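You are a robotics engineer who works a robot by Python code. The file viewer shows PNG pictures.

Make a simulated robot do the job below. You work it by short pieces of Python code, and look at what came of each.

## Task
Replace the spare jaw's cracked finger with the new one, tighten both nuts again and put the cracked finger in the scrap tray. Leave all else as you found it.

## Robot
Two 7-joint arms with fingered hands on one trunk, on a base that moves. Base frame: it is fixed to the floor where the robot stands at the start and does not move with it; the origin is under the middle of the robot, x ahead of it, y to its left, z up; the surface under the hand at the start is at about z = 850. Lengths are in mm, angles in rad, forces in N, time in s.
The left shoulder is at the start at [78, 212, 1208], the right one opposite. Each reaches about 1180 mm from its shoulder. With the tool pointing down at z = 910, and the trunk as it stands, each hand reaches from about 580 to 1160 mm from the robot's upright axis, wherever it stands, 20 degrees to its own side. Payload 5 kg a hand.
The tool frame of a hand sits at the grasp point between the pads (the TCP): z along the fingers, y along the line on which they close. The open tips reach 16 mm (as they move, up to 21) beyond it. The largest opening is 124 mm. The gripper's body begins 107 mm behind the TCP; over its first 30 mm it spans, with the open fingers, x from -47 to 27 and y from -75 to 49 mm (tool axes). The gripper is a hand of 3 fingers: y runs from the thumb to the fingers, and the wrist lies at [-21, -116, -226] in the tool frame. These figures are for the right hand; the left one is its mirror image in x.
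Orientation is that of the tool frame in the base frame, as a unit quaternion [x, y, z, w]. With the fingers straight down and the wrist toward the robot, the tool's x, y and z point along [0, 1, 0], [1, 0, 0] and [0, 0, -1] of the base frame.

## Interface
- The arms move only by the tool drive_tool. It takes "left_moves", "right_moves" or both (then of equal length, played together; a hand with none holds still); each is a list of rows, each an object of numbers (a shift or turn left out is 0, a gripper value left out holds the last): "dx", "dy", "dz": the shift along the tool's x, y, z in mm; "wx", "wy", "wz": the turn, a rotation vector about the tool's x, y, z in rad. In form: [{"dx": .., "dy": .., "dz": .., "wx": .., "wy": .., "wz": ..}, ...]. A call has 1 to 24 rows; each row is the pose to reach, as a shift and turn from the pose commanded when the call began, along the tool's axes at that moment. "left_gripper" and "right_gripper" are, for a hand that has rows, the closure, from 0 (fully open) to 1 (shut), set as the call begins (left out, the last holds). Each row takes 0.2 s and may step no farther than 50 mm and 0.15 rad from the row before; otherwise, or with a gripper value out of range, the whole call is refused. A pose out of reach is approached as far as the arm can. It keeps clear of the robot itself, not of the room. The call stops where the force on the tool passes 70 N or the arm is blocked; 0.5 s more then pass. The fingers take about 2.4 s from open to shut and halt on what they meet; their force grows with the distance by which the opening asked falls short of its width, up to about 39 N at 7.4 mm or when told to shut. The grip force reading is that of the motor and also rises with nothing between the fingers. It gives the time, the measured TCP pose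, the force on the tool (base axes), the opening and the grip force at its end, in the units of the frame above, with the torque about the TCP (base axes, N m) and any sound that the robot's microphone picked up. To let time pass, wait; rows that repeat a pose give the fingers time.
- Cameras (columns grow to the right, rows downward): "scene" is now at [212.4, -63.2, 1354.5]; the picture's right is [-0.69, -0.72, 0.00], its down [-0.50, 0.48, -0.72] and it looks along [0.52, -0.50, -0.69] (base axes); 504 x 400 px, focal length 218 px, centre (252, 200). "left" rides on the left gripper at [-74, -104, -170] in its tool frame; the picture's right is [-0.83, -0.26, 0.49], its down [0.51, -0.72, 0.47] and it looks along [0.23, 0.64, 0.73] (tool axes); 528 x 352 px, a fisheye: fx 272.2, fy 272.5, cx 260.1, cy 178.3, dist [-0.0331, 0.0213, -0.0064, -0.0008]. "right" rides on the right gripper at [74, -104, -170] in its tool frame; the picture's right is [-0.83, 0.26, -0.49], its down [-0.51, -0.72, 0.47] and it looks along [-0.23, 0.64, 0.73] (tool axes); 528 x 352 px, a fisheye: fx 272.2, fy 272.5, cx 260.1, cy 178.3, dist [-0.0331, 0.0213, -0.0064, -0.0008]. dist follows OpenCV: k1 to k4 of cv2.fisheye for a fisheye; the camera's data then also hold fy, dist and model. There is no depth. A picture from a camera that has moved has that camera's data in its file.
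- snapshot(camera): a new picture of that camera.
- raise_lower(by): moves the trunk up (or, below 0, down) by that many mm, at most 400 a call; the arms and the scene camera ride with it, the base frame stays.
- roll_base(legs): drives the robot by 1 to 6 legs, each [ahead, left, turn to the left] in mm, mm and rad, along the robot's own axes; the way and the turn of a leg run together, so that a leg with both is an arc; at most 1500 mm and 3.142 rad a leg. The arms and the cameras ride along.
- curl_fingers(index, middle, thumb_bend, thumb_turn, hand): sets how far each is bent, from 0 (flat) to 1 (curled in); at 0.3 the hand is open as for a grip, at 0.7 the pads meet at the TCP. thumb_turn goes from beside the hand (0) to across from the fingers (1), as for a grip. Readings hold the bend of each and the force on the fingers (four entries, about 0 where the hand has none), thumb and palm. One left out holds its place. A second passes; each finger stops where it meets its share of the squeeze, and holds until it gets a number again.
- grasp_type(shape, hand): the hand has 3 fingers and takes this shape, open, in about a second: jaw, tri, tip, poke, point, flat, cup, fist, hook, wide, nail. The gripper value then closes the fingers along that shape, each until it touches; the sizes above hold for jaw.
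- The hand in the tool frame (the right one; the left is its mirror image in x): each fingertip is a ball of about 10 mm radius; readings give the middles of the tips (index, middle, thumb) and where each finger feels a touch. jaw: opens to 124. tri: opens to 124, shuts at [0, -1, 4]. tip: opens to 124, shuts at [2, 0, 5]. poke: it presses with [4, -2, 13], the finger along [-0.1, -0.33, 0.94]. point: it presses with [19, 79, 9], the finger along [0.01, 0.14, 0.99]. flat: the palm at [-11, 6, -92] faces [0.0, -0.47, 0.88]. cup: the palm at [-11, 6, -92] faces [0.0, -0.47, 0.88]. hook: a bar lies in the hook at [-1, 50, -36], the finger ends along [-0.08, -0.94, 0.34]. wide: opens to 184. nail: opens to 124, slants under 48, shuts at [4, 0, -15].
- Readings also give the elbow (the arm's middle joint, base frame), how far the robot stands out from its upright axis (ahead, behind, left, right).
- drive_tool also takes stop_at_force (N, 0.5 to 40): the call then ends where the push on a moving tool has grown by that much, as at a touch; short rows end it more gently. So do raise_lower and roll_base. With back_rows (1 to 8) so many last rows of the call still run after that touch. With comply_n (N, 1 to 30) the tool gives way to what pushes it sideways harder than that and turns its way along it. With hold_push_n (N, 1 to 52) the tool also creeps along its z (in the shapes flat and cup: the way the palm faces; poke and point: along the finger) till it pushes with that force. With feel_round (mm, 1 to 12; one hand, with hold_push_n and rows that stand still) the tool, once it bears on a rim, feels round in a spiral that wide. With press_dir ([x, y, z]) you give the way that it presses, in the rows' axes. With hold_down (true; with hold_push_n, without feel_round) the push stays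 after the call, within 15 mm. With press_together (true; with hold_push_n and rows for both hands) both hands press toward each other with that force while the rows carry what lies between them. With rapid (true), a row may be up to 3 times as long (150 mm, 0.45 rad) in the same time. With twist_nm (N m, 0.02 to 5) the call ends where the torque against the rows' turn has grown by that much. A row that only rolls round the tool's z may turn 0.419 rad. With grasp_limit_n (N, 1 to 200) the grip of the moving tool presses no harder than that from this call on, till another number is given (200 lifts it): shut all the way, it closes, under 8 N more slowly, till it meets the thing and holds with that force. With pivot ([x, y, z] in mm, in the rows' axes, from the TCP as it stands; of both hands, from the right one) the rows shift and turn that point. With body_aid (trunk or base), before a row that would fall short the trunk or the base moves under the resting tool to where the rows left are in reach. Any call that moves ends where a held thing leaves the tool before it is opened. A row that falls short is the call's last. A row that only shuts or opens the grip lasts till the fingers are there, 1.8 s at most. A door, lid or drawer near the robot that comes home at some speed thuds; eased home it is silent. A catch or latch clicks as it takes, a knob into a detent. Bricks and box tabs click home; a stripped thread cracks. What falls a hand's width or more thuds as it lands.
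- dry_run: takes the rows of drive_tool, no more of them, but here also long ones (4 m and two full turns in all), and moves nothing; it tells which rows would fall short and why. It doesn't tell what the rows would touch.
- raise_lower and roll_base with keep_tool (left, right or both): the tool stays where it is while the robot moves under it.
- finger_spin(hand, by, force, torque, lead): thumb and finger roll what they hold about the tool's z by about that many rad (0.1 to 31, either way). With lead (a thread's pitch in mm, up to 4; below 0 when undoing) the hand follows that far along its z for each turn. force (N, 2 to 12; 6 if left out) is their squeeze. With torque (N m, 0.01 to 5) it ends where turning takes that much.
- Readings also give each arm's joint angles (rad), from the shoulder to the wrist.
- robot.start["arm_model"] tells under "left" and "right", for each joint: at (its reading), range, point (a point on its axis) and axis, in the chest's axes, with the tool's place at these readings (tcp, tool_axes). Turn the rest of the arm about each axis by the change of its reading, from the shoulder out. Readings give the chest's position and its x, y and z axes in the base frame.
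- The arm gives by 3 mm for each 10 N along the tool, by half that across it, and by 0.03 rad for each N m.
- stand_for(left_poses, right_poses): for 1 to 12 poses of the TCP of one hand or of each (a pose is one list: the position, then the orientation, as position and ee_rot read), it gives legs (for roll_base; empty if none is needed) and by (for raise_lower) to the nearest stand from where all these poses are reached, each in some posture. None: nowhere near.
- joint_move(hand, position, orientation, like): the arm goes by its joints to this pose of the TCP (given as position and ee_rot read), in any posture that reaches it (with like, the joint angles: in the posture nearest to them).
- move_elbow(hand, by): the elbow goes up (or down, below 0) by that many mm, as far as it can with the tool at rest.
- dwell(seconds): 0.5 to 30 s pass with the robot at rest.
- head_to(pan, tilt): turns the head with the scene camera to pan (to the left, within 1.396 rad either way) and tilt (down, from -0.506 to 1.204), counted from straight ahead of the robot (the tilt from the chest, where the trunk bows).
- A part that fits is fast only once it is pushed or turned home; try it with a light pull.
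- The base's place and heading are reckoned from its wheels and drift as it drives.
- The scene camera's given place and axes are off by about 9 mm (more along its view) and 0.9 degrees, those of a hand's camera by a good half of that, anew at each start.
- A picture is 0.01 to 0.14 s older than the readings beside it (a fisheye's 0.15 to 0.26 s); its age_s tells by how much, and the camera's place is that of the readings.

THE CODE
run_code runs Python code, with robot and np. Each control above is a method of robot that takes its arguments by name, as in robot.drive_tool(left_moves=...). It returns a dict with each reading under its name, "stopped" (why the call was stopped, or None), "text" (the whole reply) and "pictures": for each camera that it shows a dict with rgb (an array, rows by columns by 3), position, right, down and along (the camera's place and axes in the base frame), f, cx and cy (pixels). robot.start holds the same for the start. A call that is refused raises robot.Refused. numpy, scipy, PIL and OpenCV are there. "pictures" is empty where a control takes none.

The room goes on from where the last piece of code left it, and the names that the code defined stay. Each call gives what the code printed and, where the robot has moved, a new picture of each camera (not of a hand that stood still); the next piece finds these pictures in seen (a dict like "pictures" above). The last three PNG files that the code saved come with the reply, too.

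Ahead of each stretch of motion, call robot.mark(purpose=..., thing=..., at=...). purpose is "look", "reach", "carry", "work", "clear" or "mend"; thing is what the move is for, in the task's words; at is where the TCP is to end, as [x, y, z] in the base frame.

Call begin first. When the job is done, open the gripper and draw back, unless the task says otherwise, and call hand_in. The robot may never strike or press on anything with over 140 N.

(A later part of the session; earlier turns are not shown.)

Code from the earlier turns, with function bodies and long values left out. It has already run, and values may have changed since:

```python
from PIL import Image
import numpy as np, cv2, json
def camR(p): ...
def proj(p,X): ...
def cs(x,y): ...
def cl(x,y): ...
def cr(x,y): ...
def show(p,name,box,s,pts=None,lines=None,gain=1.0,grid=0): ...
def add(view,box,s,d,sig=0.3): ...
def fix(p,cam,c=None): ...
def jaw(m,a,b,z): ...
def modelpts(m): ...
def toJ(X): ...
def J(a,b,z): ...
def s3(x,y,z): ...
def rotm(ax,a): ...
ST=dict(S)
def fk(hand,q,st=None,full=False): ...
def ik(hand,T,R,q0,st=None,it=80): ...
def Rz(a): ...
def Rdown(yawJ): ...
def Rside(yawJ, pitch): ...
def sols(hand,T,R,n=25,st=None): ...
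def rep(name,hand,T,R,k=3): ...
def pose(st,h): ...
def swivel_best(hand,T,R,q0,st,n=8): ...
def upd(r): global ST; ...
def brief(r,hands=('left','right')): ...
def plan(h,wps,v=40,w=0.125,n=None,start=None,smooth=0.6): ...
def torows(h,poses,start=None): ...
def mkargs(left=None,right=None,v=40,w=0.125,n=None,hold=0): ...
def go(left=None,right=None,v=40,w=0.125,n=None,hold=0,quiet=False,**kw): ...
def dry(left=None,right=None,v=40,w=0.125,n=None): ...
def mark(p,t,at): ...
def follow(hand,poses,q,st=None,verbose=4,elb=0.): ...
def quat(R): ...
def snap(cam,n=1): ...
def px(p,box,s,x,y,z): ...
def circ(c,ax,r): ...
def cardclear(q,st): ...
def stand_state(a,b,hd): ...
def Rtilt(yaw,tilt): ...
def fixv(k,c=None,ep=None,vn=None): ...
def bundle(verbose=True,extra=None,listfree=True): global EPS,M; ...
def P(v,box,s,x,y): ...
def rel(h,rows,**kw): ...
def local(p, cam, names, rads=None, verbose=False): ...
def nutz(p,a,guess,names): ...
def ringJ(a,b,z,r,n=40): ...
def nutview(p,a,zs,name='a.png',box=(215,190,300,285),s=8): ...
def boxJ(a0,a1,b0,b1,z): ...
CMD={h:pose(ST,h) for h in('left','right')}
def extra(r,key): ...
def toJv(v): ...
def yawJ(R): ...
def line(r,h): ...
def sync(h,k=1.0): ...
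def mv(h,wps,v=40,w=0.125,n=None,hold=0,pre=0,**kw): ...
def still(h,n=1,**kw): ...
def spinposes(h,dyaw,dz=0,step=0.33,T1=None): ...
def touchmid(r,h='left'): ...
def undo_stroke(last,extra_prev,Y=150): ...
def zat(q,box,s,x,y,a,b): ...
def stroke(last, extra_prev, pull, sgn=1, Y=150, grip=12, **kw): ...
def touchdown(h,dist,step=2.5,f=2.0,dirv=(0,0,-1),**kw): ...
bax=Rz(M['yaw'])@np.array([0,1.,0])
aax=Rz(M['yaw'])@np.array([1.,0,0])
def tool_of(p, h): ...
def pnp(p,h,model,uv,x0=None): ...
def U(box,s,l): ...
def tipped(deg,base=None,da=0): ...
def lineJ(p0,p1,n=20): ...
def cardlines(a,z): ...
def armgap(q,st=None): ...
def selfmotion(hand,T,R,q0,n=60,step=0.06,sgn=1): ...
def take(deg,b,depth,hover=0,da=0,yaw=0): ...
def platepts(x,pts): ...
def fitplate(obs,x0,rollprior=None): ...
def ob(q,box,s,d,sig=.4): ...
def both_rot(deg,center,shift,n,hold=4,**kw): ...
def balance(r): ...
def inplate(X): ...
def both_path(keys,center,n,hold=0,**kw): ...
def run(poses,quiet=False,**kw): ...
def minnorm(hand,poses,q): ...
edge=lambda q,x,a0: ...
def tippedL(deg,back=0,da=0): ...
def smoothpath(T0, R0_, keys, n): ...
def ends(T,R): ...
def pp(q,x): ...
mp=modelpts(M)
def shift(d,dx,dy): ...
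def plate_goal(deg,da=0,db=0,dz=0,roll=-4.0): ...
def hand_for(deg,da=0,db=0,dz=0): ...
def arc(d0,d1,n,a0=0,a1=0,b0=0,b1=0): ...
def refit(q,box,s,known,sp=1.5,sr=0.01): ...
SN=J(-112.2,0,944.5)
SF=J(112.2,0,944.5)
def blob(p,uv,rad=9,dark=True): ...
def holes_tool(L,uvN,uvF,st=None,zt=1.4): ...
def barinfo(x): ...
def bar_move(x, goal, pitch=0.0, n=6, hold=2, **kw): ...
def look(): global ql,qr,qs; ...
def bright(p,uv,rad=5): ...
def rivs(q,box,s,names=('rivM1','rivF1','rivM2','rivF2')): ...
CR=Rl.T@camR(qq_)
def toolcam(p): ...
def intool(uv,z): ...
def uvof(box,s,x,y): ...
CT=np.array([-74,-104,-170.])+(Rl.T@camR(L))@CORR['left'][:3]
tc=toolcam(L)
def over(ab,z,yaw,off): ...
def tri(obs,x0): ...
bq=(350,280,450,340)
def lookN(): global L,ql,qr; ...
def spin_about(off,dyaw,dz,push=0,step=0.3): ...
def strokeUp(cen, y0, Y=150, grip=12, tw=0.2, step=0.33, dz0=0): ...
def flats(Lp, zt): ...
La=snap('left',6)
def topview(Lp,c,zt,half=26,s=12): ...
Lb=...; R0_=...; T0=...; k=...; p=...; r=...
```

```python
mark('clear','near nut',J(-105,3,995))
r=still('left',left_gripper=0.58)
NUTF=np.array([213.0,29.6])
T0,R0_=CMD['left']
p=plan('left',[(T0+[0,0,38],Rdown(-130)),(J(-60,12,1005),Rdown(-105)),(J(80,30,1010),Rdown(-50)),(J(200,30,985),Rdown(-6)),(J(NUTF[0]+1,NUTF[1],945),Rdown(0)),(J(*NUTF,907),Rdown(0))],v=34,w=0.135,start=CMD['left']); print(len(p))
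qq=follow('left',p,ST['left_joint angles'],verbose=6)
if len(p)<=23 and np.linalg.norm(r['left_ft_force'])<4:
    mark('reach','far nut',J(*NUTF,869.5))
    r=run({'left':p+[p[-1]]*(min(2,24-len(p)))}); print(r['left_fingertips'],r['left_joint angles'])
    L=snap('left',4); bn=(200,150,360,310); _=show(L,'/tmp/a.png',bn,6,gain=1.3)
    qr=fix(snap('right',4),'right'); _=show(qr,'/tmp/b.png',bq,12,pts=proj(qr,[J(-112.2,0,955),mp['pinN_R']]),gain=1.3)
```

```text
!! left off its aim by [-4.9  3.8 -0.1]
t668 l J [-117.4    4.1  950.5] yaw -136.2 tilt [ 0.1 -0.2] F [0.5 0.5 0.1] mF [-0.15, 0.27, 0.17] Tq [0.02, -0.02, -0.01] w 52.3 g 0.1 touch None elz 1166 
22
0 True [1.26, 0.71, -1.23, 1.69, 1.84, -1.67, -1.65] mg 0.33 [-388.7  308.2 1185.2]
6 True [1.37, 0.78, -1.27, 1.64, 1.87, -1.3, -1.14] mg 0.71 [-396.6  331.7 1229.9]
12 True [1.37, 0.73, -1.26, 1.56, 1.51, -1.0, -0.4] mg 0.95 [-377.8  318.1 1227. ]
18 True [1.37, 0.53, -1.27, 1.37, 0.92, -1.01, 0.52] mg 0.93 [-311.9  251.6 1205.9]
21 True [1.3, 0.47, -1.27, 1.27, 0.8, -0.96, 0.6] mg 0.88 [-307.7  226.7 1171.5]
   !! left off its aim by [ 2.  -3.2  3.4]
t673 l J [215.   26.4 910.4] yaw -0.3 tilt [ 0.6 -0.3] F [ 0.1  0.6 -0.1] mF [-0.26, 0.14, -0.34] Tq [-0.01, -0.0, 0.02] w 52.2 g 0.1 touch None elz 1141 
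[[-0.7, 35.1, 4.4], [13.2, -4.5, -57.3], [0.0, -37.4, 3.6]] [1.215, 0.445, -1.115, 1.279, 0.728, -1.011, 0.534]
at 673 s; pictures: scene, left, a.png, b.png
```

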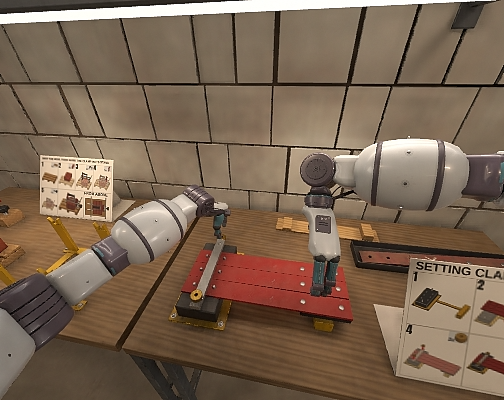

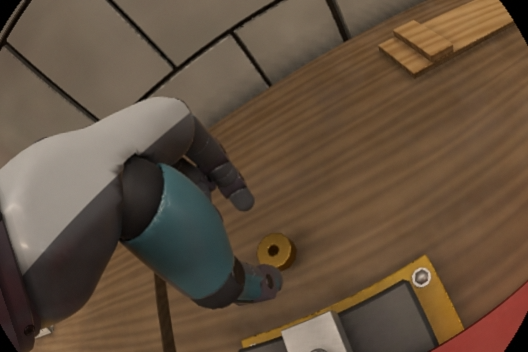

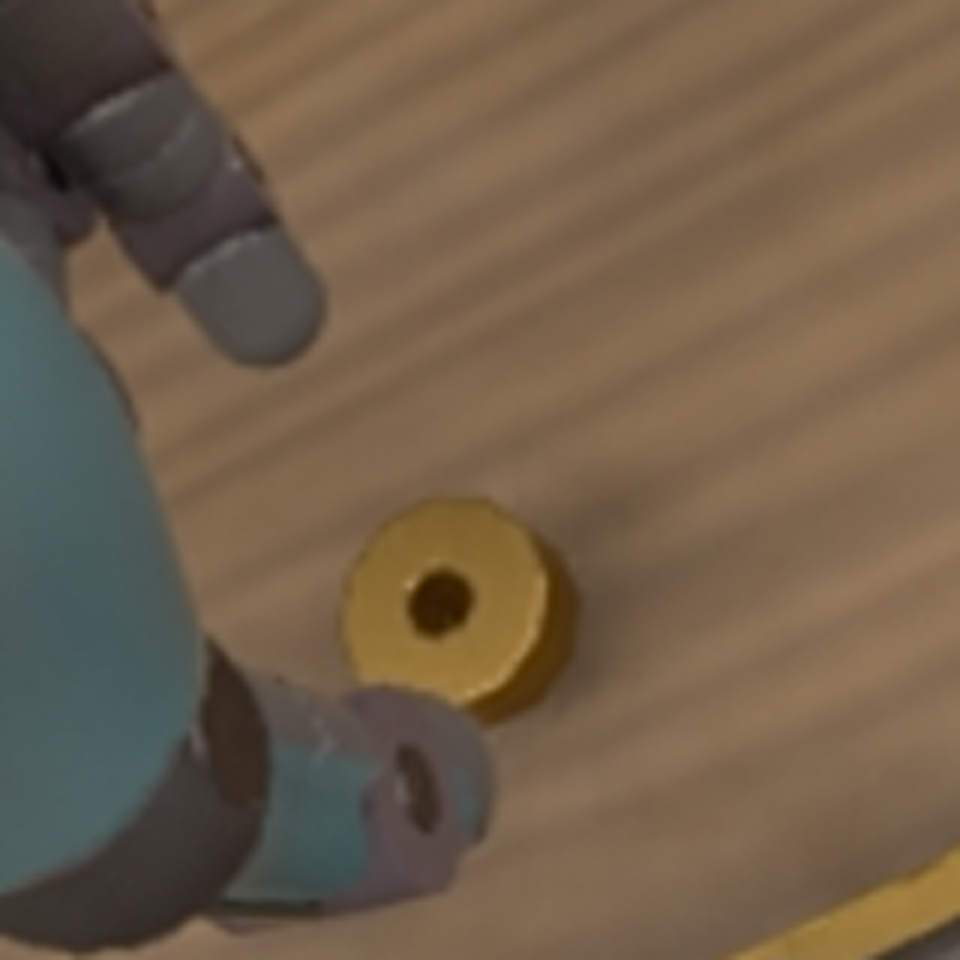

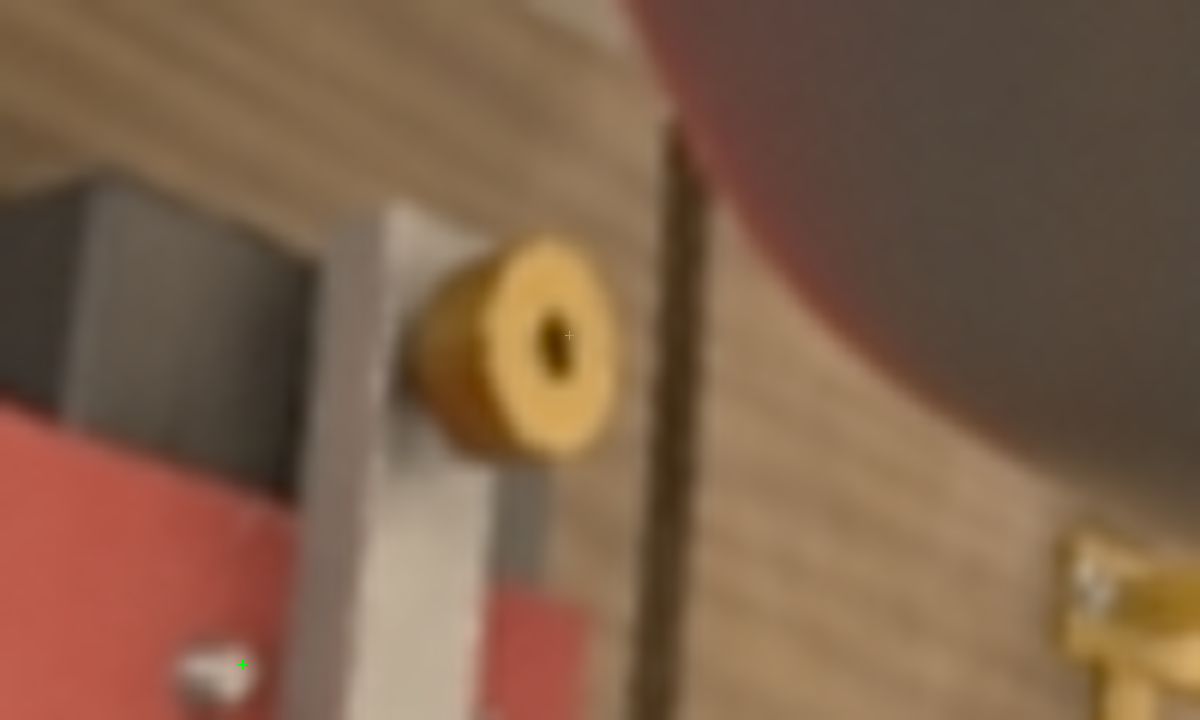

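```python
Tl,Rl=pose(ST,'left'); ql=fix(L,'left')
Tc=ql['position']-camR(ql)@CR.T@CT; print('TCP cam',toJ(Tc),'read',toJ(Tl))
zt=(Tl[2]+Tc[2])/2-873
h=intool(uvof(bn,6,440,602),zt); print(h, 'nut J',toJ((Tl+Tc)/2+Rl@h))
V=[(420,502),(487,499),(532,535),(549,590),(535,650),(500,688),(343,603),(368,540)]
Pv=np.array([intool(uvof(bn,6,*v),zt)-h for v in V]); an=np.arctan2(Pv[:,1],Pv[:,0]); print(np.round(np.degrees(an)),np.round(np.hypot(Pv[:,0],Pv[:,1]),1),np.degrees(np.angle(np.exp(12j*an).mean())/12))
print('screwFR',px(ql,(0,0),1,421.5,277.5,861.5))
Image.fromarray(topview(L,h,zt,s=16)).save('/tmp/a.png')
```

```text
TCP cam [215.7  27.1 911.1] read [215.   26.4 910.4]
[ 1.7 -2.6 37.7] nut J [213.2  28.3 873. ]
[  97.  137.  171. -159. -129. -105.   26.   62.] [16.7 16.8 16.9 17.3 17.6 17.1 16.5 16.9] -9.776358589309543
screwFR [134.9 -71.  861.5]
at 673 s; pictures: a.png
```

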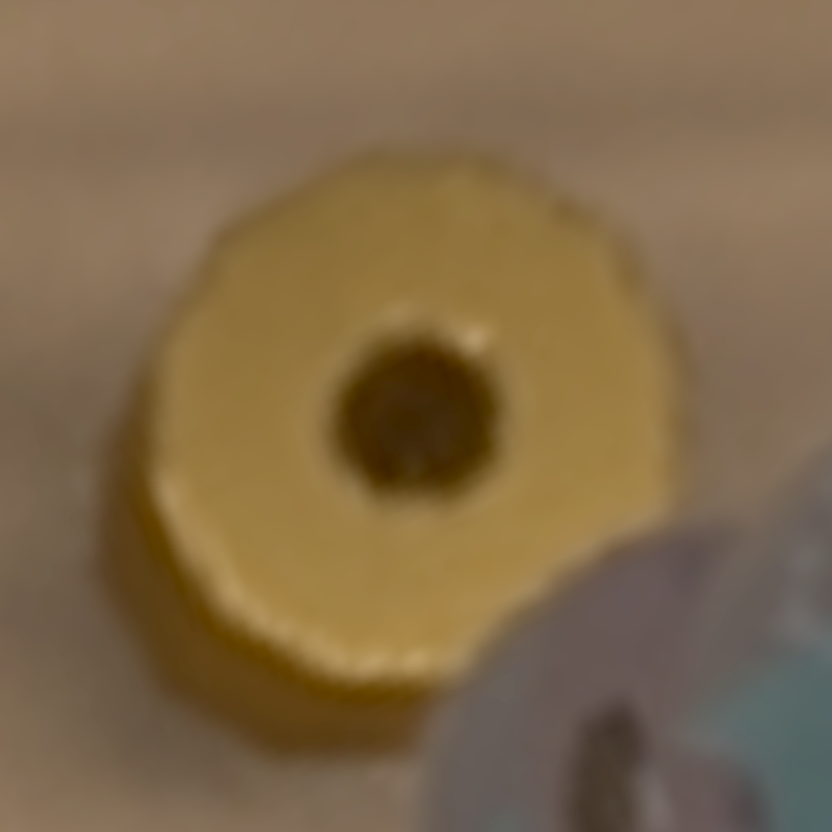

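```python
CMD['left']=((Tl+Tc)/2,Rl)
r=mv('left',[(J(215.1,28.7,888),Rdown(0)),(J(215.1,28.7,869.2),None)],v=13,left_gripper=0.6)
r=still('left',left_gripper=1.0,grasp_limit_n=12); print(r['left_fingertips'],touchmid(r))
L=snap('left',3); bn=(190,170,320,300); _=show(L,'/tmp/c.png',bn,7,pts=[(249.8,235.4)],gain=1.3)
ok=r['left_width']>22 and touchmid(r) is not None
if ok:
    g=over((112.2,0),969.5,40,(-0.4,-2.6))
    mark('carry','far nut',g[0]-[0,0,9])
    T0=CMD['left'][0]
    r=mv('left',[(T0+[0,0,60],None),(J(200,27,978),Rdown(8)),(J(130,6,983),Rdown(35)),g],v=26,w=0.11,hold=2); print(r['left_fingertips'],r['left_joint angles'])
    L=snap('left',4); ql=fix(L,'left'); qs=fix(snap('scene',6),'scene'); qr=fix(snap('right',4),'right')
    bw=(170,130,470,352)
    _=show(ql,'/tmp/a.png',bw,4,pts=proj(ql,np.r_[[SN,SF],np.array(list(mp.values()))]),gain=1.3)
    bs=(190,215,260,275); _=show(qs,'/tmp/b.png',bs,14,pts=proj(qs,[SF,J(112.2,0,973)]),gain=1.3); print(proj(qr,[SF]))
```

```text
t675 l J [214.6  29.5 870. ] yaw 0.3 tilt [-0.   0.2] F [-0.1 -0.5 -0.5]  Tq [-0.02, -0.02, -0.01] w 49.4 g 0.1 touch None elz 1131 
t677 l J [214.8  29.5 870.2] yaw 0.3 tilt [-0.   0.2] F [-0.9  0.1 -0.4] mF [0.16, 0.17, 0.03] Tq [0.01, -0.02, -0.01] w 26.7 g 11.9 touch [[-1.6, 15.1, 5.2], -, [1.3, -14.7, 4.4]] elz 1131 
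[[-2.2, 22.8, 5.7], [12.7, -3.7, -67.4], [1.2, -24.5, 4.3]] [215.   29.4 865.4]
t680 l J [113.3   2.8 971.1] yaw 40.0 tilt [-0.2  0.2] F [-0.2 -0.3 -0.4] mF [-0.25, 0.36, -0.62] Tq [-0.03, -0.04, 0.0] w 26.9 g 11.8 touch [[-2.4, 16.3, 4.9], -, [1.1, -15.7, 3.8]] elz 1126 
[[-2.2, 22.8, 5.7], [12.8, -3.2, -71.5], [1.2, -24.5, 4.3]] [1.173, 0.461, -1.1, 1.653, 0.407, -1.656, 1.353]
[[371.8 431.6]]
at 680 s; pictures: scene, left, c.png, a.png, b.png
```

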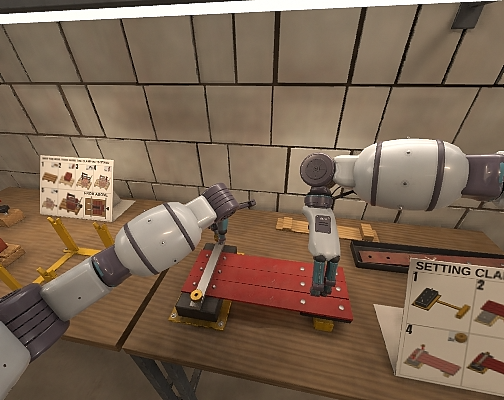

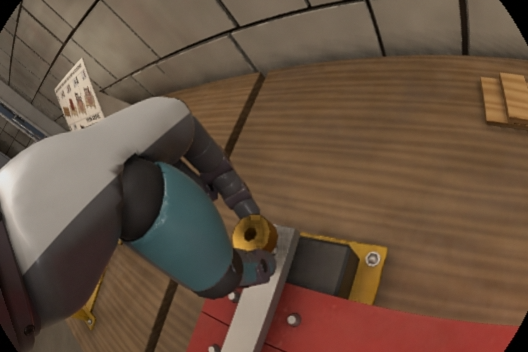

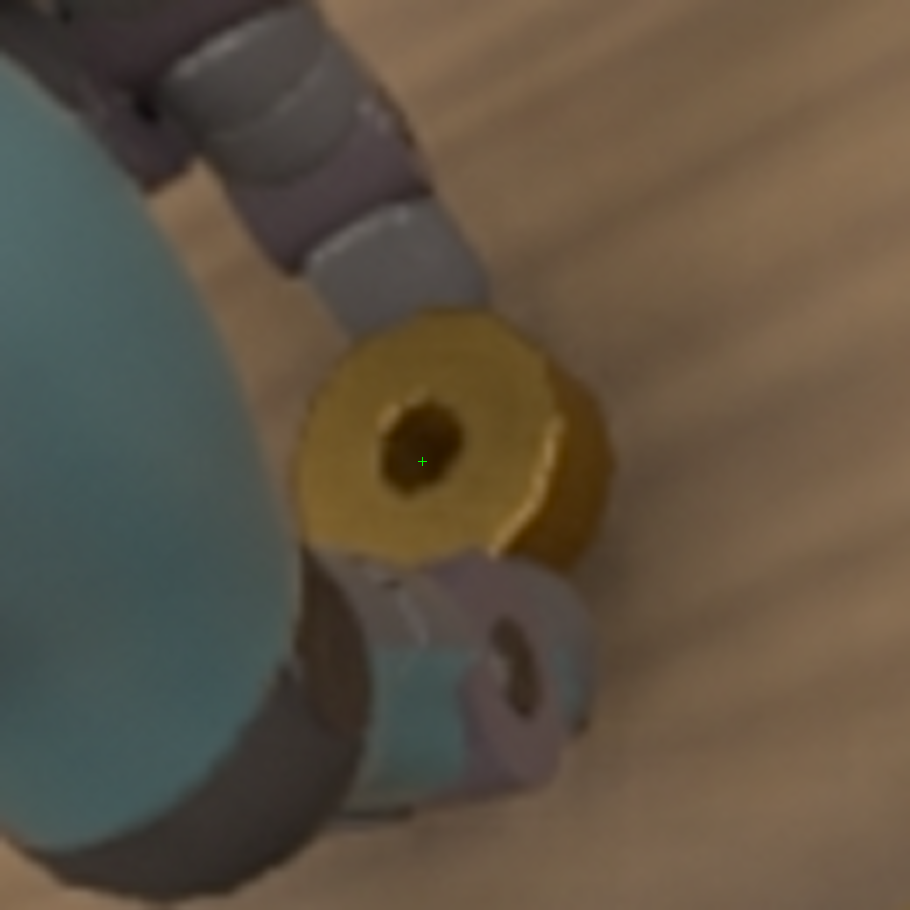

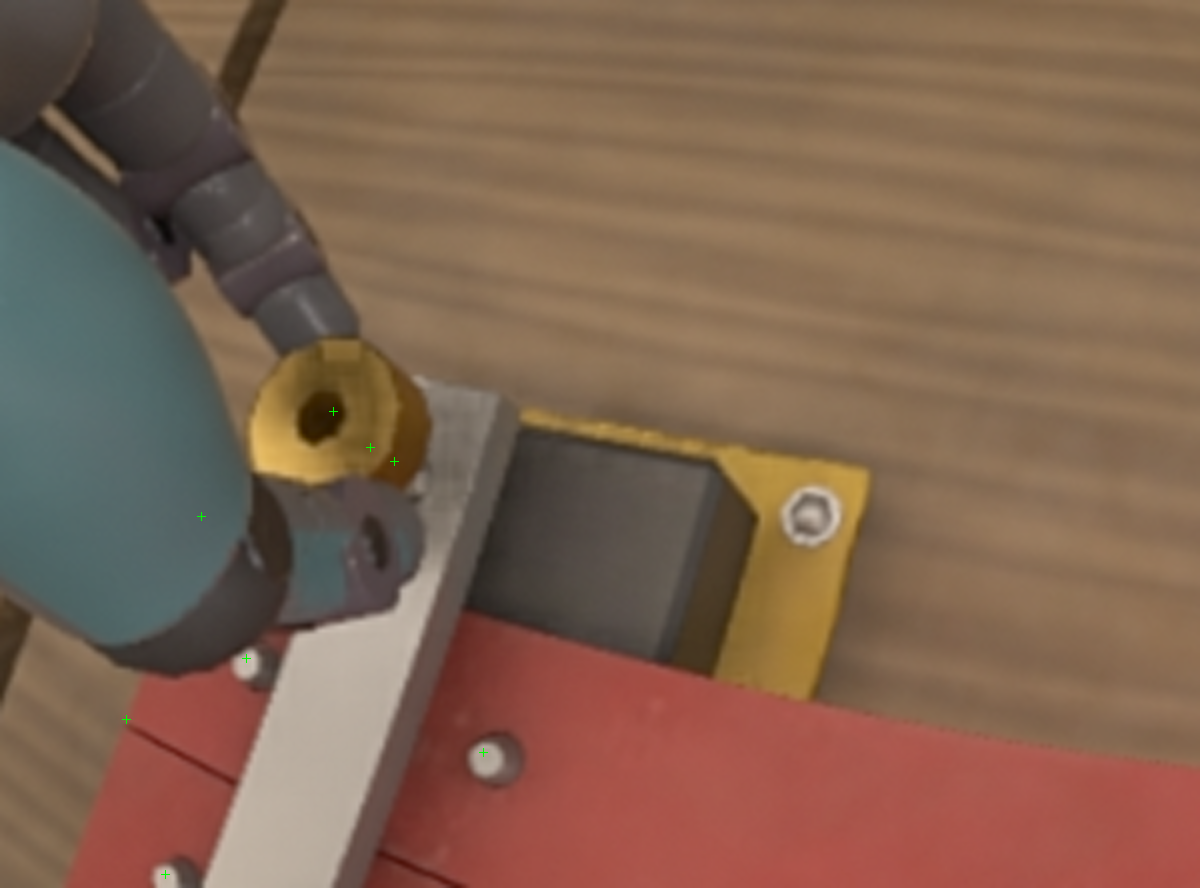

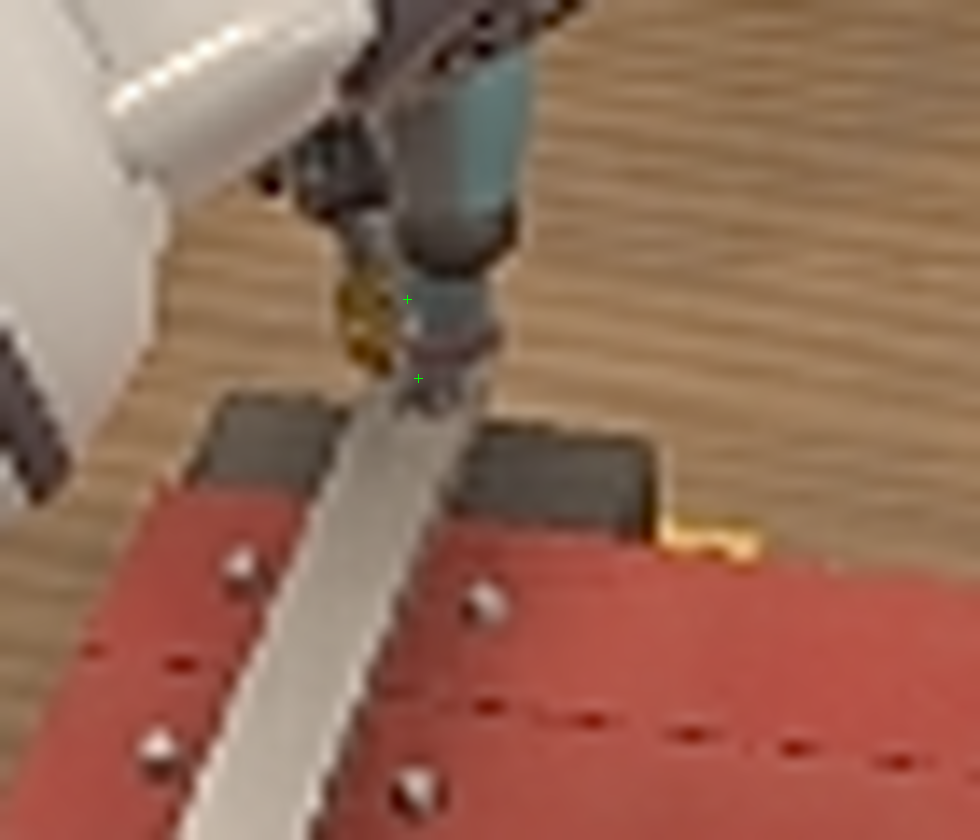

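```python
SFR=J(135.2,-71.9,861.5)
ql2=refit(ql,bw,4,[(mp['pinF_R'],(487,760)),(mp['pinF_L'],(247,665)),(mp['pinM_L'],(168,878)),(SFR,(810,516)),(mp['rootMF'],(126,725))],sp=1.2,sr=0.004)
Tc=ql2['position']-camR(ql2)@CR.T@CT; print('TCP cam',toJ(Tc),'read',toJ(pose(ST,'left')[0]),'CMD',toJ(CMD['left'][0]))
for z in(-2.3,-3.3,-4.3):
    h=intool(uvof(bw,4,321,416),z); print(z,h,toJ(Tc+camR(ql2)@CR.T@h))
print('touchmid',touchmid(r))
```

```text
cam corr [-0.61, -1.07, 0.28] [0.1, 0.0, -0.06] res [[-0.3, -0.3], [0.1, -0.1], [-0.3, 0.3], [0.1, -0.1], [0.3, 0.0]]
TCP cam [114.9   1.9 971.3] read [113.3   2.8 971.1] CMD [113.9   2.  969.5]
-2.3 [ 0.3 -0.8 -2.3] [114.1   1.6 973.6]
-3.3 [-0.1 -1.4 -3.3] [113.9   0.9 974.6]
-4.3 [-0.6 -2.  -4.3] [113.7   0.1 975.6]
touchmid [113.9   2.5 966.7]
at 680 s; pictures: none, as the robot has not moved
```

```python
T0,R0_=CMD['left']; T1=T0-aax*1.6-bax*1.3
p=[(T0+(T1-T0)*.6+[0,0,-1.5],R0_),(T1+[0,0,-4],R0_)]+[(T1+[0,0,-z],R0_) for z in(6,7.3,8.6,9.8,11,12.2,13.4,14.6)]
r=run({'left':p},stop_at_force=2.5); print(r['left_fingertips'],toJ(CMD['left'][0]),touchmid(r))
L=snap('left',4); ql=fix(L,'left'); _=show(ql,'/tmp/a.png',bw,4,gain=1.3)
```

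```text
t682 l J [110.6  -0.1 959.6] yaw 40.0 tilt [-0.1  0.3] F [0.8 0.8 0.3]  Tq [0.02, -0.07, 0.02] w 26.6 g 12.1 touch [[-2.3, 16.1, 4.7], -, [0.1, -14.8, 2.7]] elz 1120 STOP stopped in row 10 (left hand): the force on the tool changed by as much as was asked; the commanded pose now lies on the row's line, as far along as the tool got
   | stopped in row 10 (left hand): the force on the tool changed by as much as was asked; the commanded pose now lies on the row's line, as far along as the tool got
[[-2.2, 22.8, 5.7], [12.8, -3.2, -71.5], [-1.1, -23.2, 3.4]] [110.6  -0.1 959.6] [111.8  -0.5 955.9]
at 682 s; pictures: scene, left, a.png
```

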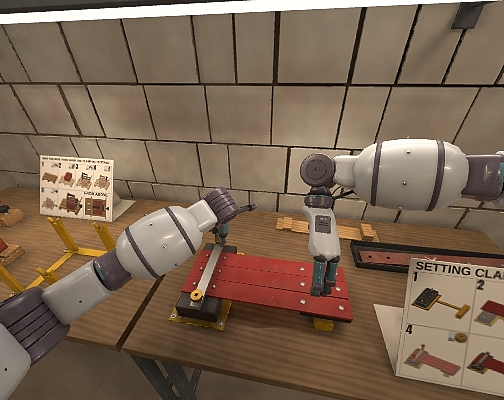

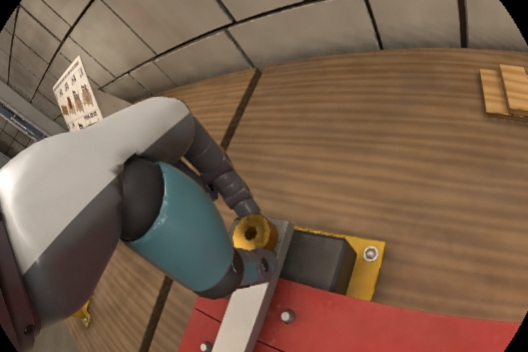

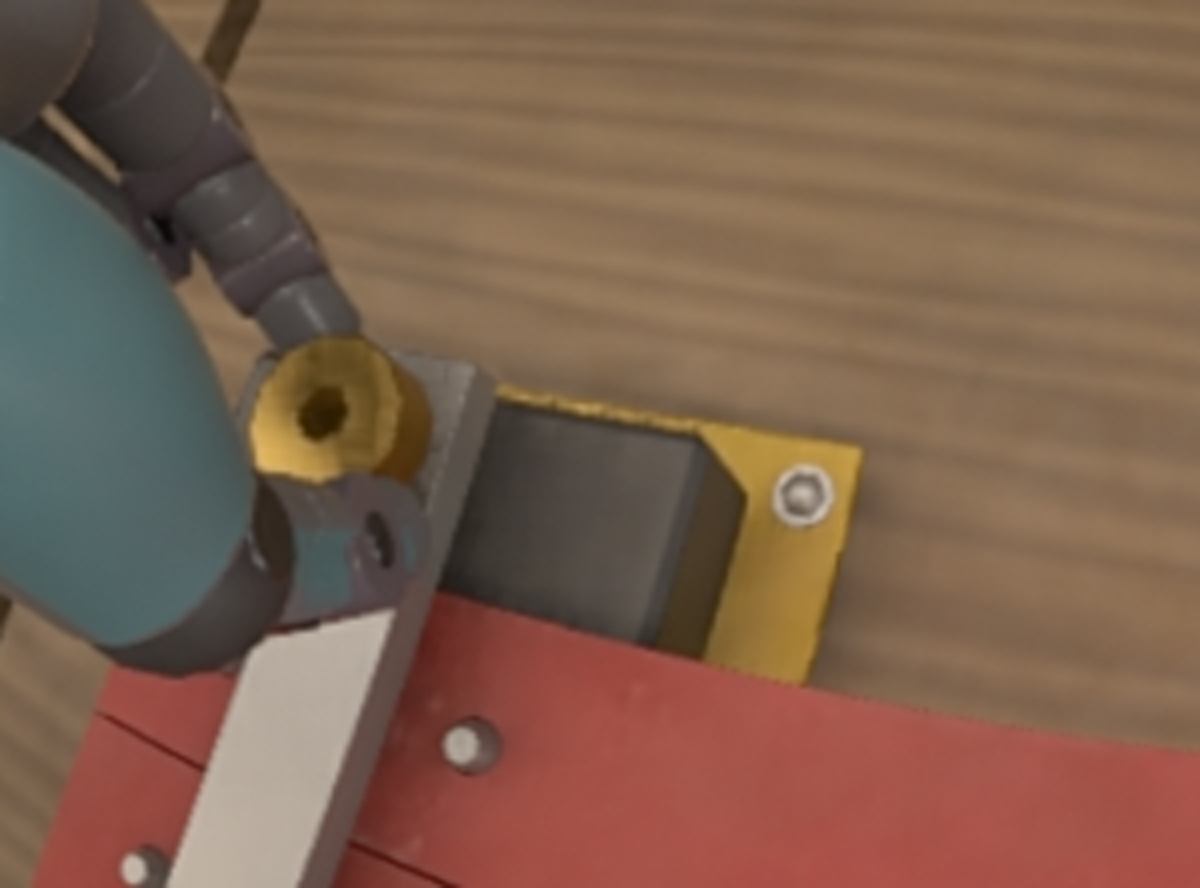

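```python
mark('work','far nut',J(112.2,0,952))
p=spin_about((-0.9,-0.3),-150,-0.65,push=0.9)
r=run({'left':p+[p[-1]]*2},twist_nm=0.3); print(r['left_fingertips'],toJ(CMD['left'][0]),touchmid(r))
L=snap('left',4); _=show(L,'/tmp/a.png',(170,130,470,352),4,gain=1.3)
```

```text
t685 l J [112.3  -0.5 958.6] yaw -109.8 tilt [ 0.1 -0.3] F [1.8 1.8 2.9] mF [0.43, 2.08, 3.27] Tq [-0.02, -0.02, 0.06] w 27.2 g 12.4 touch [[-2.6, 15.2, 5.2], -, [-0.5, -16.3, 3.8]] elz 1205 
[[-1.8, 22.2, 4.7], [12.8, -3.2, -71.5], [0.2, -24.0, 3.0]] [111.7  -1.6 958. ] [111.    0.6 954.1]
at 685 s; pictures: scene, left, a.png
```

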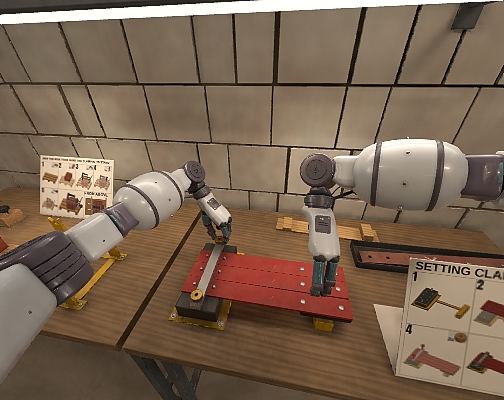

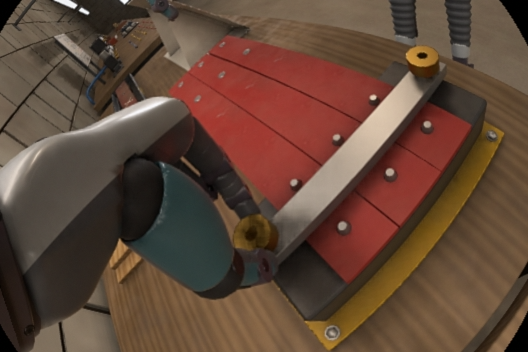

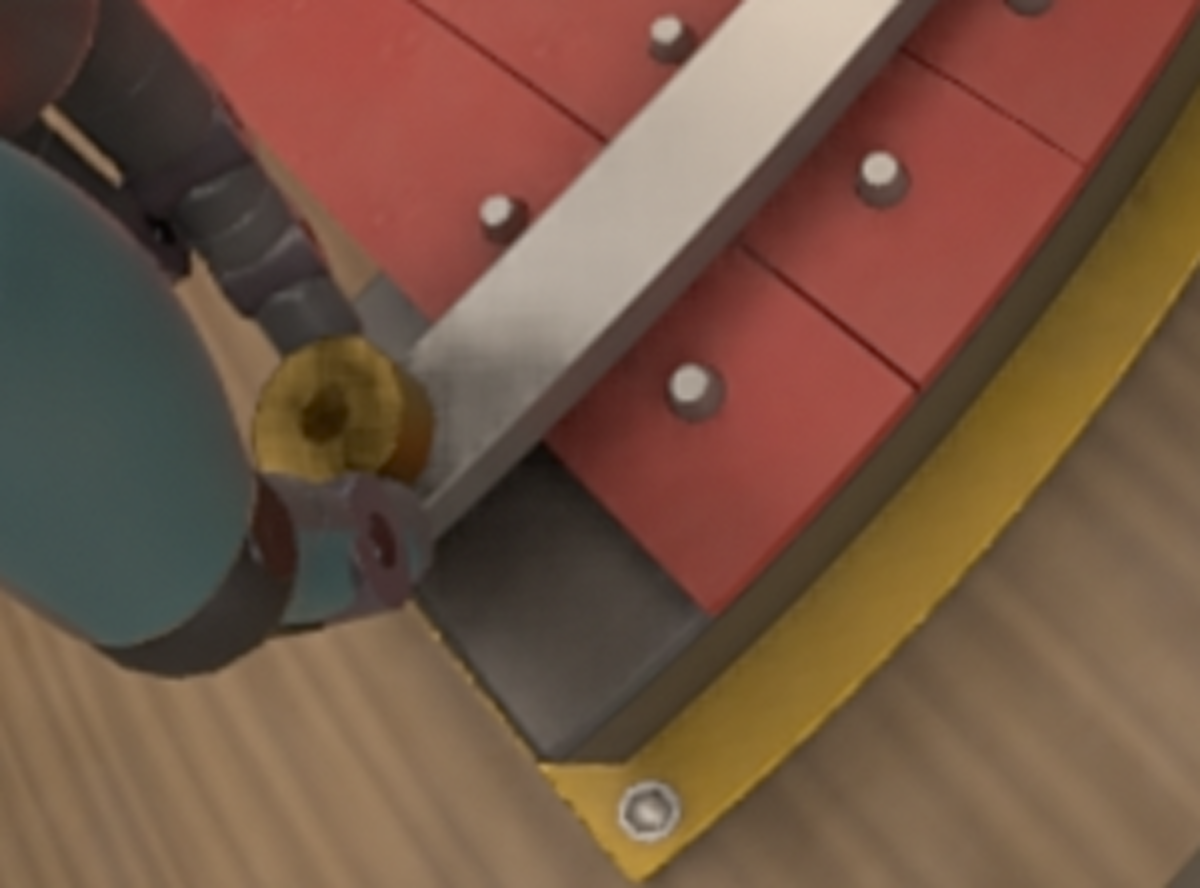

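```python
def nutheight(L,a0=112.2):
    q=fix(L,'left'); kn=[]
    for n in('pinF_L','pinM_L','pinF_R','pinM_R','pinN_L'):
        uv=proj(q,[mp[n]])[0]
        for _ in range(3):
            u,v=np.round(uv).astype(int); g=L['rgb'][v-7:v+8,u-7:u+8,1].astype(float); yy,xx=np.mgrid[-7:8,-7:8]
            w=np.clip(g-(0.75*g.max()+0.25*np.median(g))+20,0,20)*(xx**2+yy**2<=36); uv=np.array([u+(w*xx).sum()/w.sum(),v+(w*yy).sum()/w.sum()])
        kn.append((mp[n],(uv[0]+.5,uv[1]+.5)))
    q2=refit(q,(0,0),1,kn,sp=1.5,sr=0.004); uv=blob(L,(250,234),10)
    zs=np.arange(945,975,.1); d=[np.linalg.norm(proj(q2,[J(a0,0,z)])[0]-uv) for z in zs]; print('nut top z %.1f'%zs[np.argmin(d)],'res %.1f'%min(d),uv); return zs[np.argmin(d)]
z0=nutheight(L)
cenF=np.array([111.6,-0.5]); znut=962.0
for k in range(4):
    dz0=float(np.clip(0.6*((znut-3.6)-toJ(pose(ST,'left')[0])[2]),-2,1))
    r,F0=strokeUp(cenF,40,dz0=dz0,tw=0.18); znut=max(954.5,znut-.625)
    F1=toJv(r['left_ft_force']); cenF=cenF+np.clip(0.08*(F0+F1)[:2]/2,-.5,.5)
    if r['stopped']: break
L=snap('left',4); z1=nutheight(L); _=show(L,'/tmp/a.png',(170,130,470,352),4,gain=1.3)
```

```text
cam corr [-0.02, -0.23, 1.76] [-0.24, -0.19, -0.46] res [[0.4, 0.0], [0.0, -0.3], [-0.0, 0.2], [-0.2, 0.3], [-0.4, -0.1]]
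nut top z 960.2 res 0.6 [251.6 234.1]
t692 l J [111.4   0.4 956.6] yaw -110.0 tilt [-0.  -0.2] F [0.3 0.1 0.1]  Tq [-0.06, -0.02, -0.01] w 25.7 g 11.6 touch [[-1.1, 16.1, 4.8], -, [-2.3, -15.9, 3.8]] elz 1186 
    grip [112.3  -2.9 952.1] F0 [0.  0.  0.3] end [109.8   0.9 952.3] cmd [111.6  -0.5 957.3] turned 150
t700 l J [113.4  -0.1 956.7] yaw -109.9 tilt [-0.  -0.5] F [-1.9  0.2  0. ]  Tq [-0.01, 0.04, 0.04] w 28.7 g 12.0 touch [[-0.4, 15.9, 4.6], -, [-2.8, -15.9, 3.5]] elz 1168 
    grip [113.2   2.  953.5] F0 [-0.1 -0.4  0.3] end [111.9   0.4 952.6] cmd [111.6  -0.5 957.4] turned 150
t707 l J [112.1  -1.5 956.7] yaw -109.8 tilt [ 0.2 -0.2] F [-4.3  0.1  0.3]  Tq [0.0, 0.02, 0.03] w 29.1 g 12.1 touch [[-2.1, 15.5, 4.8], -, [1.3, -17.2, 2.7]] elz 1167 
    grip [111.7  -1.4 952.4] F0 [0.6 0.4 0.2] end [112.   -0.6 952.9] cmd [111.5  -0.5 957. ] turned 150
t716 l J [112.8  -2.  955.9] yaw -109.7 tilt [ 0.1 -0.2] F [-0.7 -2.8  0.2]  Tq [-0.05, -0.02, 0.02] w 23.3 g 11.7 touch [[-2.2, 14.0, 5.7], -, [-0.2, -16.6, 2.6]] elz 1160 
    grip [113.1  -1.2 953.5] F0 [0.9 0.6 0.3] end [112.1  -0.4 951.7] cmd [111.4  -0.5 956.3] turned 150
cam corr [1.12, -1.2, 2.15] [-0.18, -0.17, -0.54] res [[0.6, -0.1], [0.1, -0.3], [0.0, 0.2], [-0.3, 0.3], [-0.5, -0.0]]
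nut top z 960.1 res 1.2 [250.4 233.8]
at 716 s; pictures: scene, left, a.png
```

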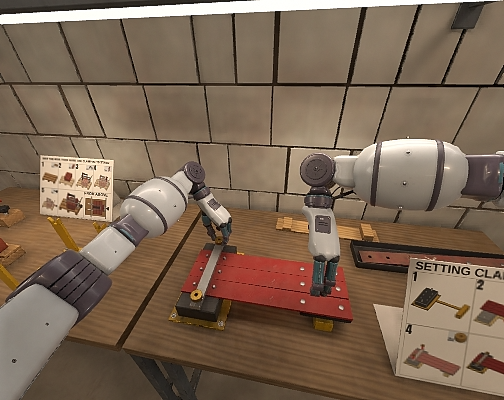

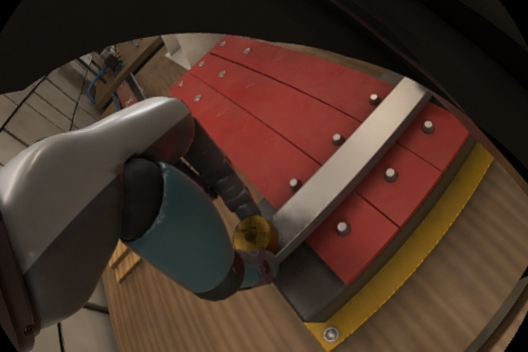

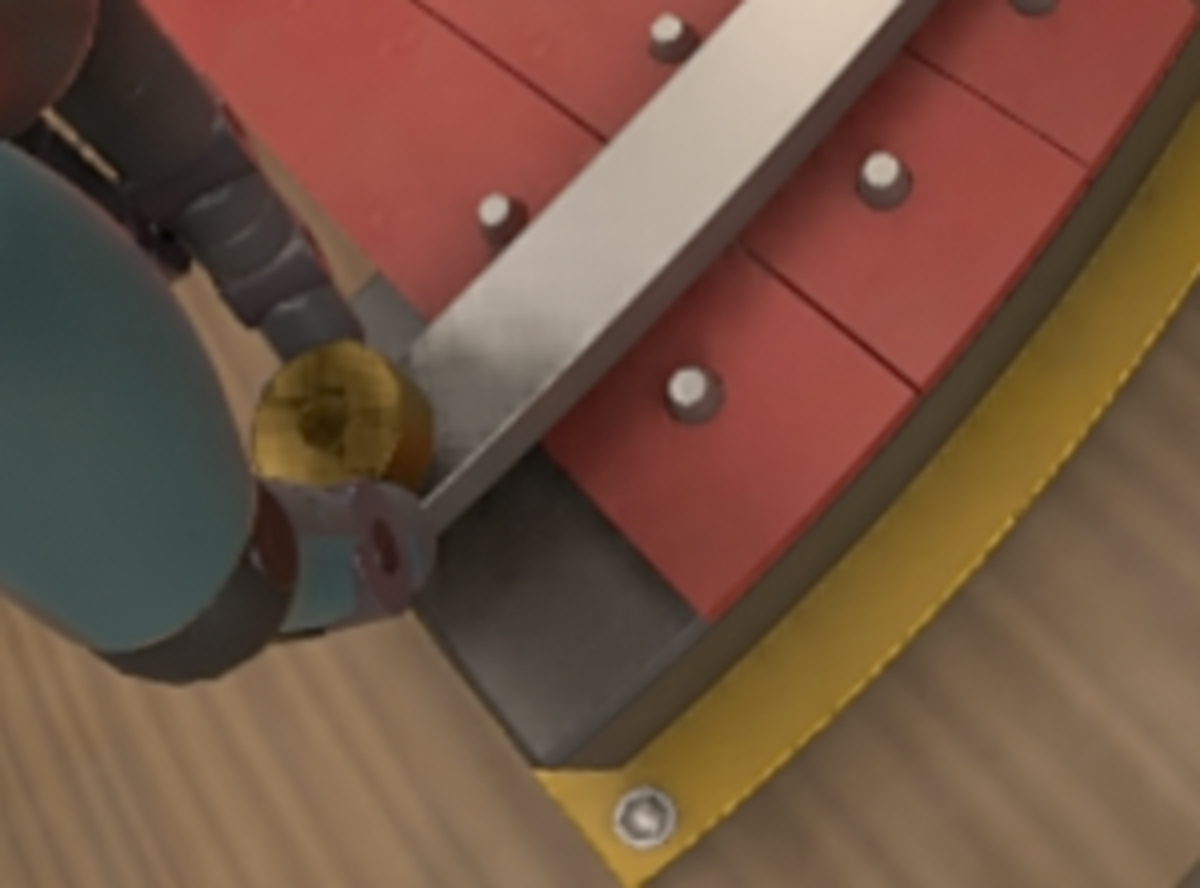

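```python
def nh(q,pts,hole):
    q2=refit(q,bw,4,[(mp[n],v) for n,v in pts.items()],sp=3,sr=0.01); uv=uvof(bw,4,*hole)
    zs=np.arange(945,975,.1); d=[np.linalg.norm(proj(q2,[J(112.2,0,z)])[0]-uv) for z in zs]; print('nut top z %.1f'%zs[np.argmin(d)],'res %.1f'%min(d),'cam z',q2['position'][2])
q=fix(L,'left')
nh(q,{'pinF_R':(495,211),'pinF_L':(688,385),'pinM_L':(878,171),'pinM_R':(666,32),'screwFL':(649,811)},(324,417))
nh(q,{'pinF_R':(493,210),'pinF_L':(686,387),'pinM_L':(880,171),'pinM_R':(667,31),'screwFL':(645,817)},(323,423))
qs=fix(snap('scene',8),'scene'); _=show(qs,'/tmp/b.png',(195,220,245,265),18,pts=proj(qs,[J(112.2,0,z) for z in(933,955,962)]),gain=1.3)
```

```text
cam corr [0.44, -2.78, -1.61] [-0.44, -0.24, -0.27] res [[0.2, 0.2], [0.4, -0.1], [-0.1, -0.2], [-0.2, 0.0], [-0.3, 0.1]]
nut top z 961.7 res 0.3 cam z 1125.2182527813864
cam corr [1.74, -2.11, 0.52] [-0.37, -0.38, -0.58] res [[0.2, 0.3], [0.5, -0.2], [-0.1, -0.1], [-0.4, -0.0], [-0.3, 0.1]]
nut top z 959.4 res 0.4 cam z 1122.698405011065
at 716 s; pictures: b.png
```

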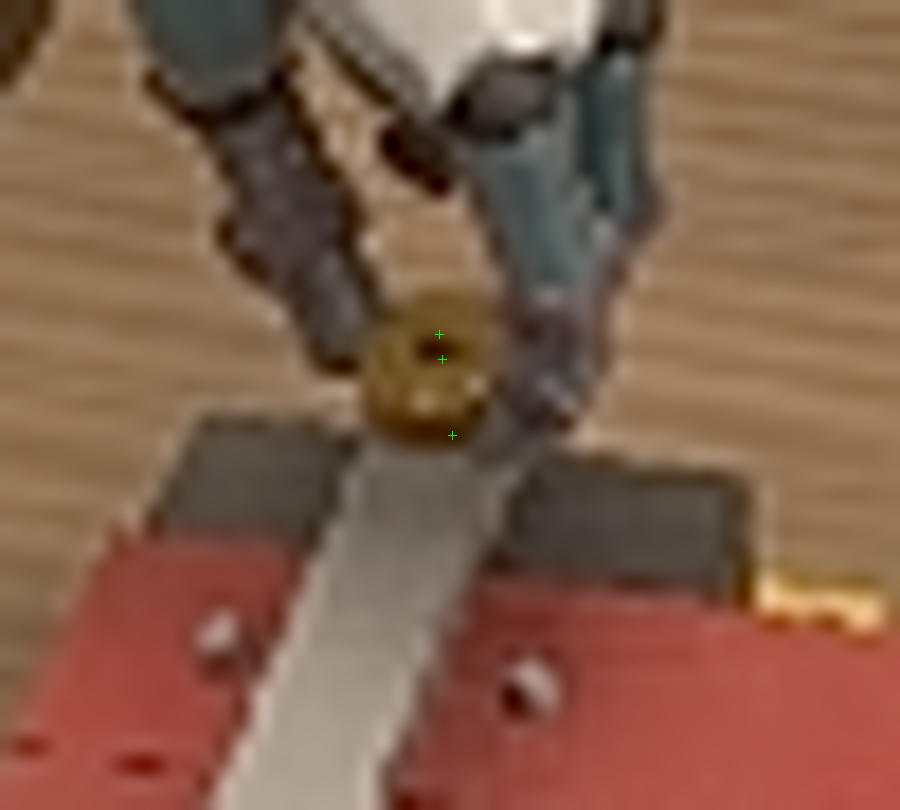

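```python
znut=959.4
for k in range(10):
    dz0=float(np.clip(0.6*((znut-3.8)-toJ(pose(ST,'left')[0])[2]),-2,1))
    late=k>=6
    r,F0=strokeUp(cenF,40,dz0=dz0,tw=0.17,step=0.26 if late else 0.33,grip=15 if late else 12); znut=max(954.8,znut-.625)
    F1=toJv(r['left_ft_force']); cenF=cenF+np.clip(0.08*(F0+F1)[:2]/2,-.5,.5)
    if r['stopped'] or r['left_wrist_torque'][2]>0.12: break
L=snap('left',4); _=show(L,'/tmp/a.png',(170,130,470,352),4,gain=1.3); print(r['left_fingertips'])
```

```text
t724 l J [112.8  -0.2 955.3] yaw -109.9 tilt [ 0.1 -0.3] F [-1.2  2.2 -0.1]  Tq [-0.02, -0.01, 0.05] w 27.6 g 11.5 touch [[0.1, 16.5, 5.2], -, [-3.4, -15.6, 4.5]] elz 1159 
    grip [114.4  -1.8 950.9] F0 [-0.1 -0.3  0.3] end [111.1  -0.  950.4] cmd [111.4  -0.6 955.5] turned 150
t732 l J [112.7   0.1 952.6] yaw -109.8 tilt [ 0.2 -0.2] F [-0.3 -0.4  1. ]  Tq [-0.03, -0.0, 0.08] w 27.5 g 11.5 touch [[-1.5, 15.3, 5.0], -, [-2.3, -15.6, 2.7]] elz 1162 
    grip [112.8   0.  948.7] F0 [-0.1 -0.3  0.2] end [111.    0.9 948.7] cmd [111.3  -0.5 954.7] turned 150
t739 l J [111.9   0.2 952.7] yaw -109.8 tilt [ 0.3 -0.1] F [-0.8 -1.   0.4]  Tq [-0.02, -0.01, 0.1] w 28.3 g 11.7 touch [[-1.6, 15.5, 4.5], -, [-2.7, -15.6, 3.5]] elz 1158 
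    grip [112.5  -1.  950.3] F0 [0.6 0.3 0.1] end [109.9   0.9 948.7] cmd [111.3  -0.5 955. ] turned 150
t747 l J [112.1   1.1 953. ] yaw -109.6 tilt [-0.1  0.1] F [-0.   1.9  1.2]  Tq [0.01, 0.01, 0.12] w 26.9 g 12.1 touch [[-1.1, 16.3, 5.0], -, [-2.6, -15.8, 4.0]] elz 1158 
    grip [111.1   0.1 950.2] F0 [ 0.3  0.2 -0.1] end [110.3   1.5 948.5] cmd [111.3  -0.5 955. ] turned 150
t755 l J [112.    0.1 953.2] yaw -109.8 tilt [ 0.2 -0.2] F [-3.9  1.7  0.1]  Tq [-0.02, 0.03, 0.03] w 27.6 g 12.0 touch [[-1.1, 16.0, 4.9], -, [-1.8, -15.2, 1.8]] elz 1158 
    grip [112.9  -0.6 949.6] F0 [ 0.1  0.  -0. ] end [110.6   0.2 949.8] cmd [111.3  -0.5 954.5] turned 150
t763 l J [112.3  -1.2 952. ] yaw -109.6 tilt [ 0.1 -0.2] F [ 0.8 -0.4  1.3]  Tq [-0.02, 0.0, 0.04] w 23.9 g 12.8 touch [[0.5, 15.3, 5.5], -, [-3.0, -17.2, 3.6]] elz 1160 
    grip [113.6  -0.6 947.8] F0 [0.3 0.4 0.1] end [111.5   0.1 947.4] cmd [111.2  -0.4 953.4] turned 150
t771 l J [111.8   1.6 950.8] yaw -109.7 tilt [ 0.2 -0.2] F [-2.8  1.1  0. ]  Tq [-0.01, -0.03, 0.12] w 29.5 g 15.0 touch [[-1.6, 15.6, 5.5], -, [-2.1, -17.5, 3.0]] elz 1162 
    grip [112.6   0.5 948.7] F0 [-0.  -0.   0.4] end [110.4   3.1 946.5] cmd [111.2  -0.4 952.7] turned 150
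t779 l J [112.4  -0.4 951.2] yaw -109.7 tilt [-0.1 -0.3] F [-0.1  1.5 -0.5]  Tq [-0.01, 0.01, 0.23] w 29.7 g 14.6 touch [[-2.1, 15.8, 5.5], -, [-4.1, -16.1, 2.7]] elz 1158 
    grip [112.    1.5 946.6] F0 [0.1 0.5 0.2] end [109.6   0.8 947.1] cmd [111.1  -0.3 952.3] turned 150
[[-2.8, 21.7, 5.4], [13.0, -3.3, -71.4], [-3.7, -24.0, 3.2]]
at 779 s; pictures: scene, left, a.png
```

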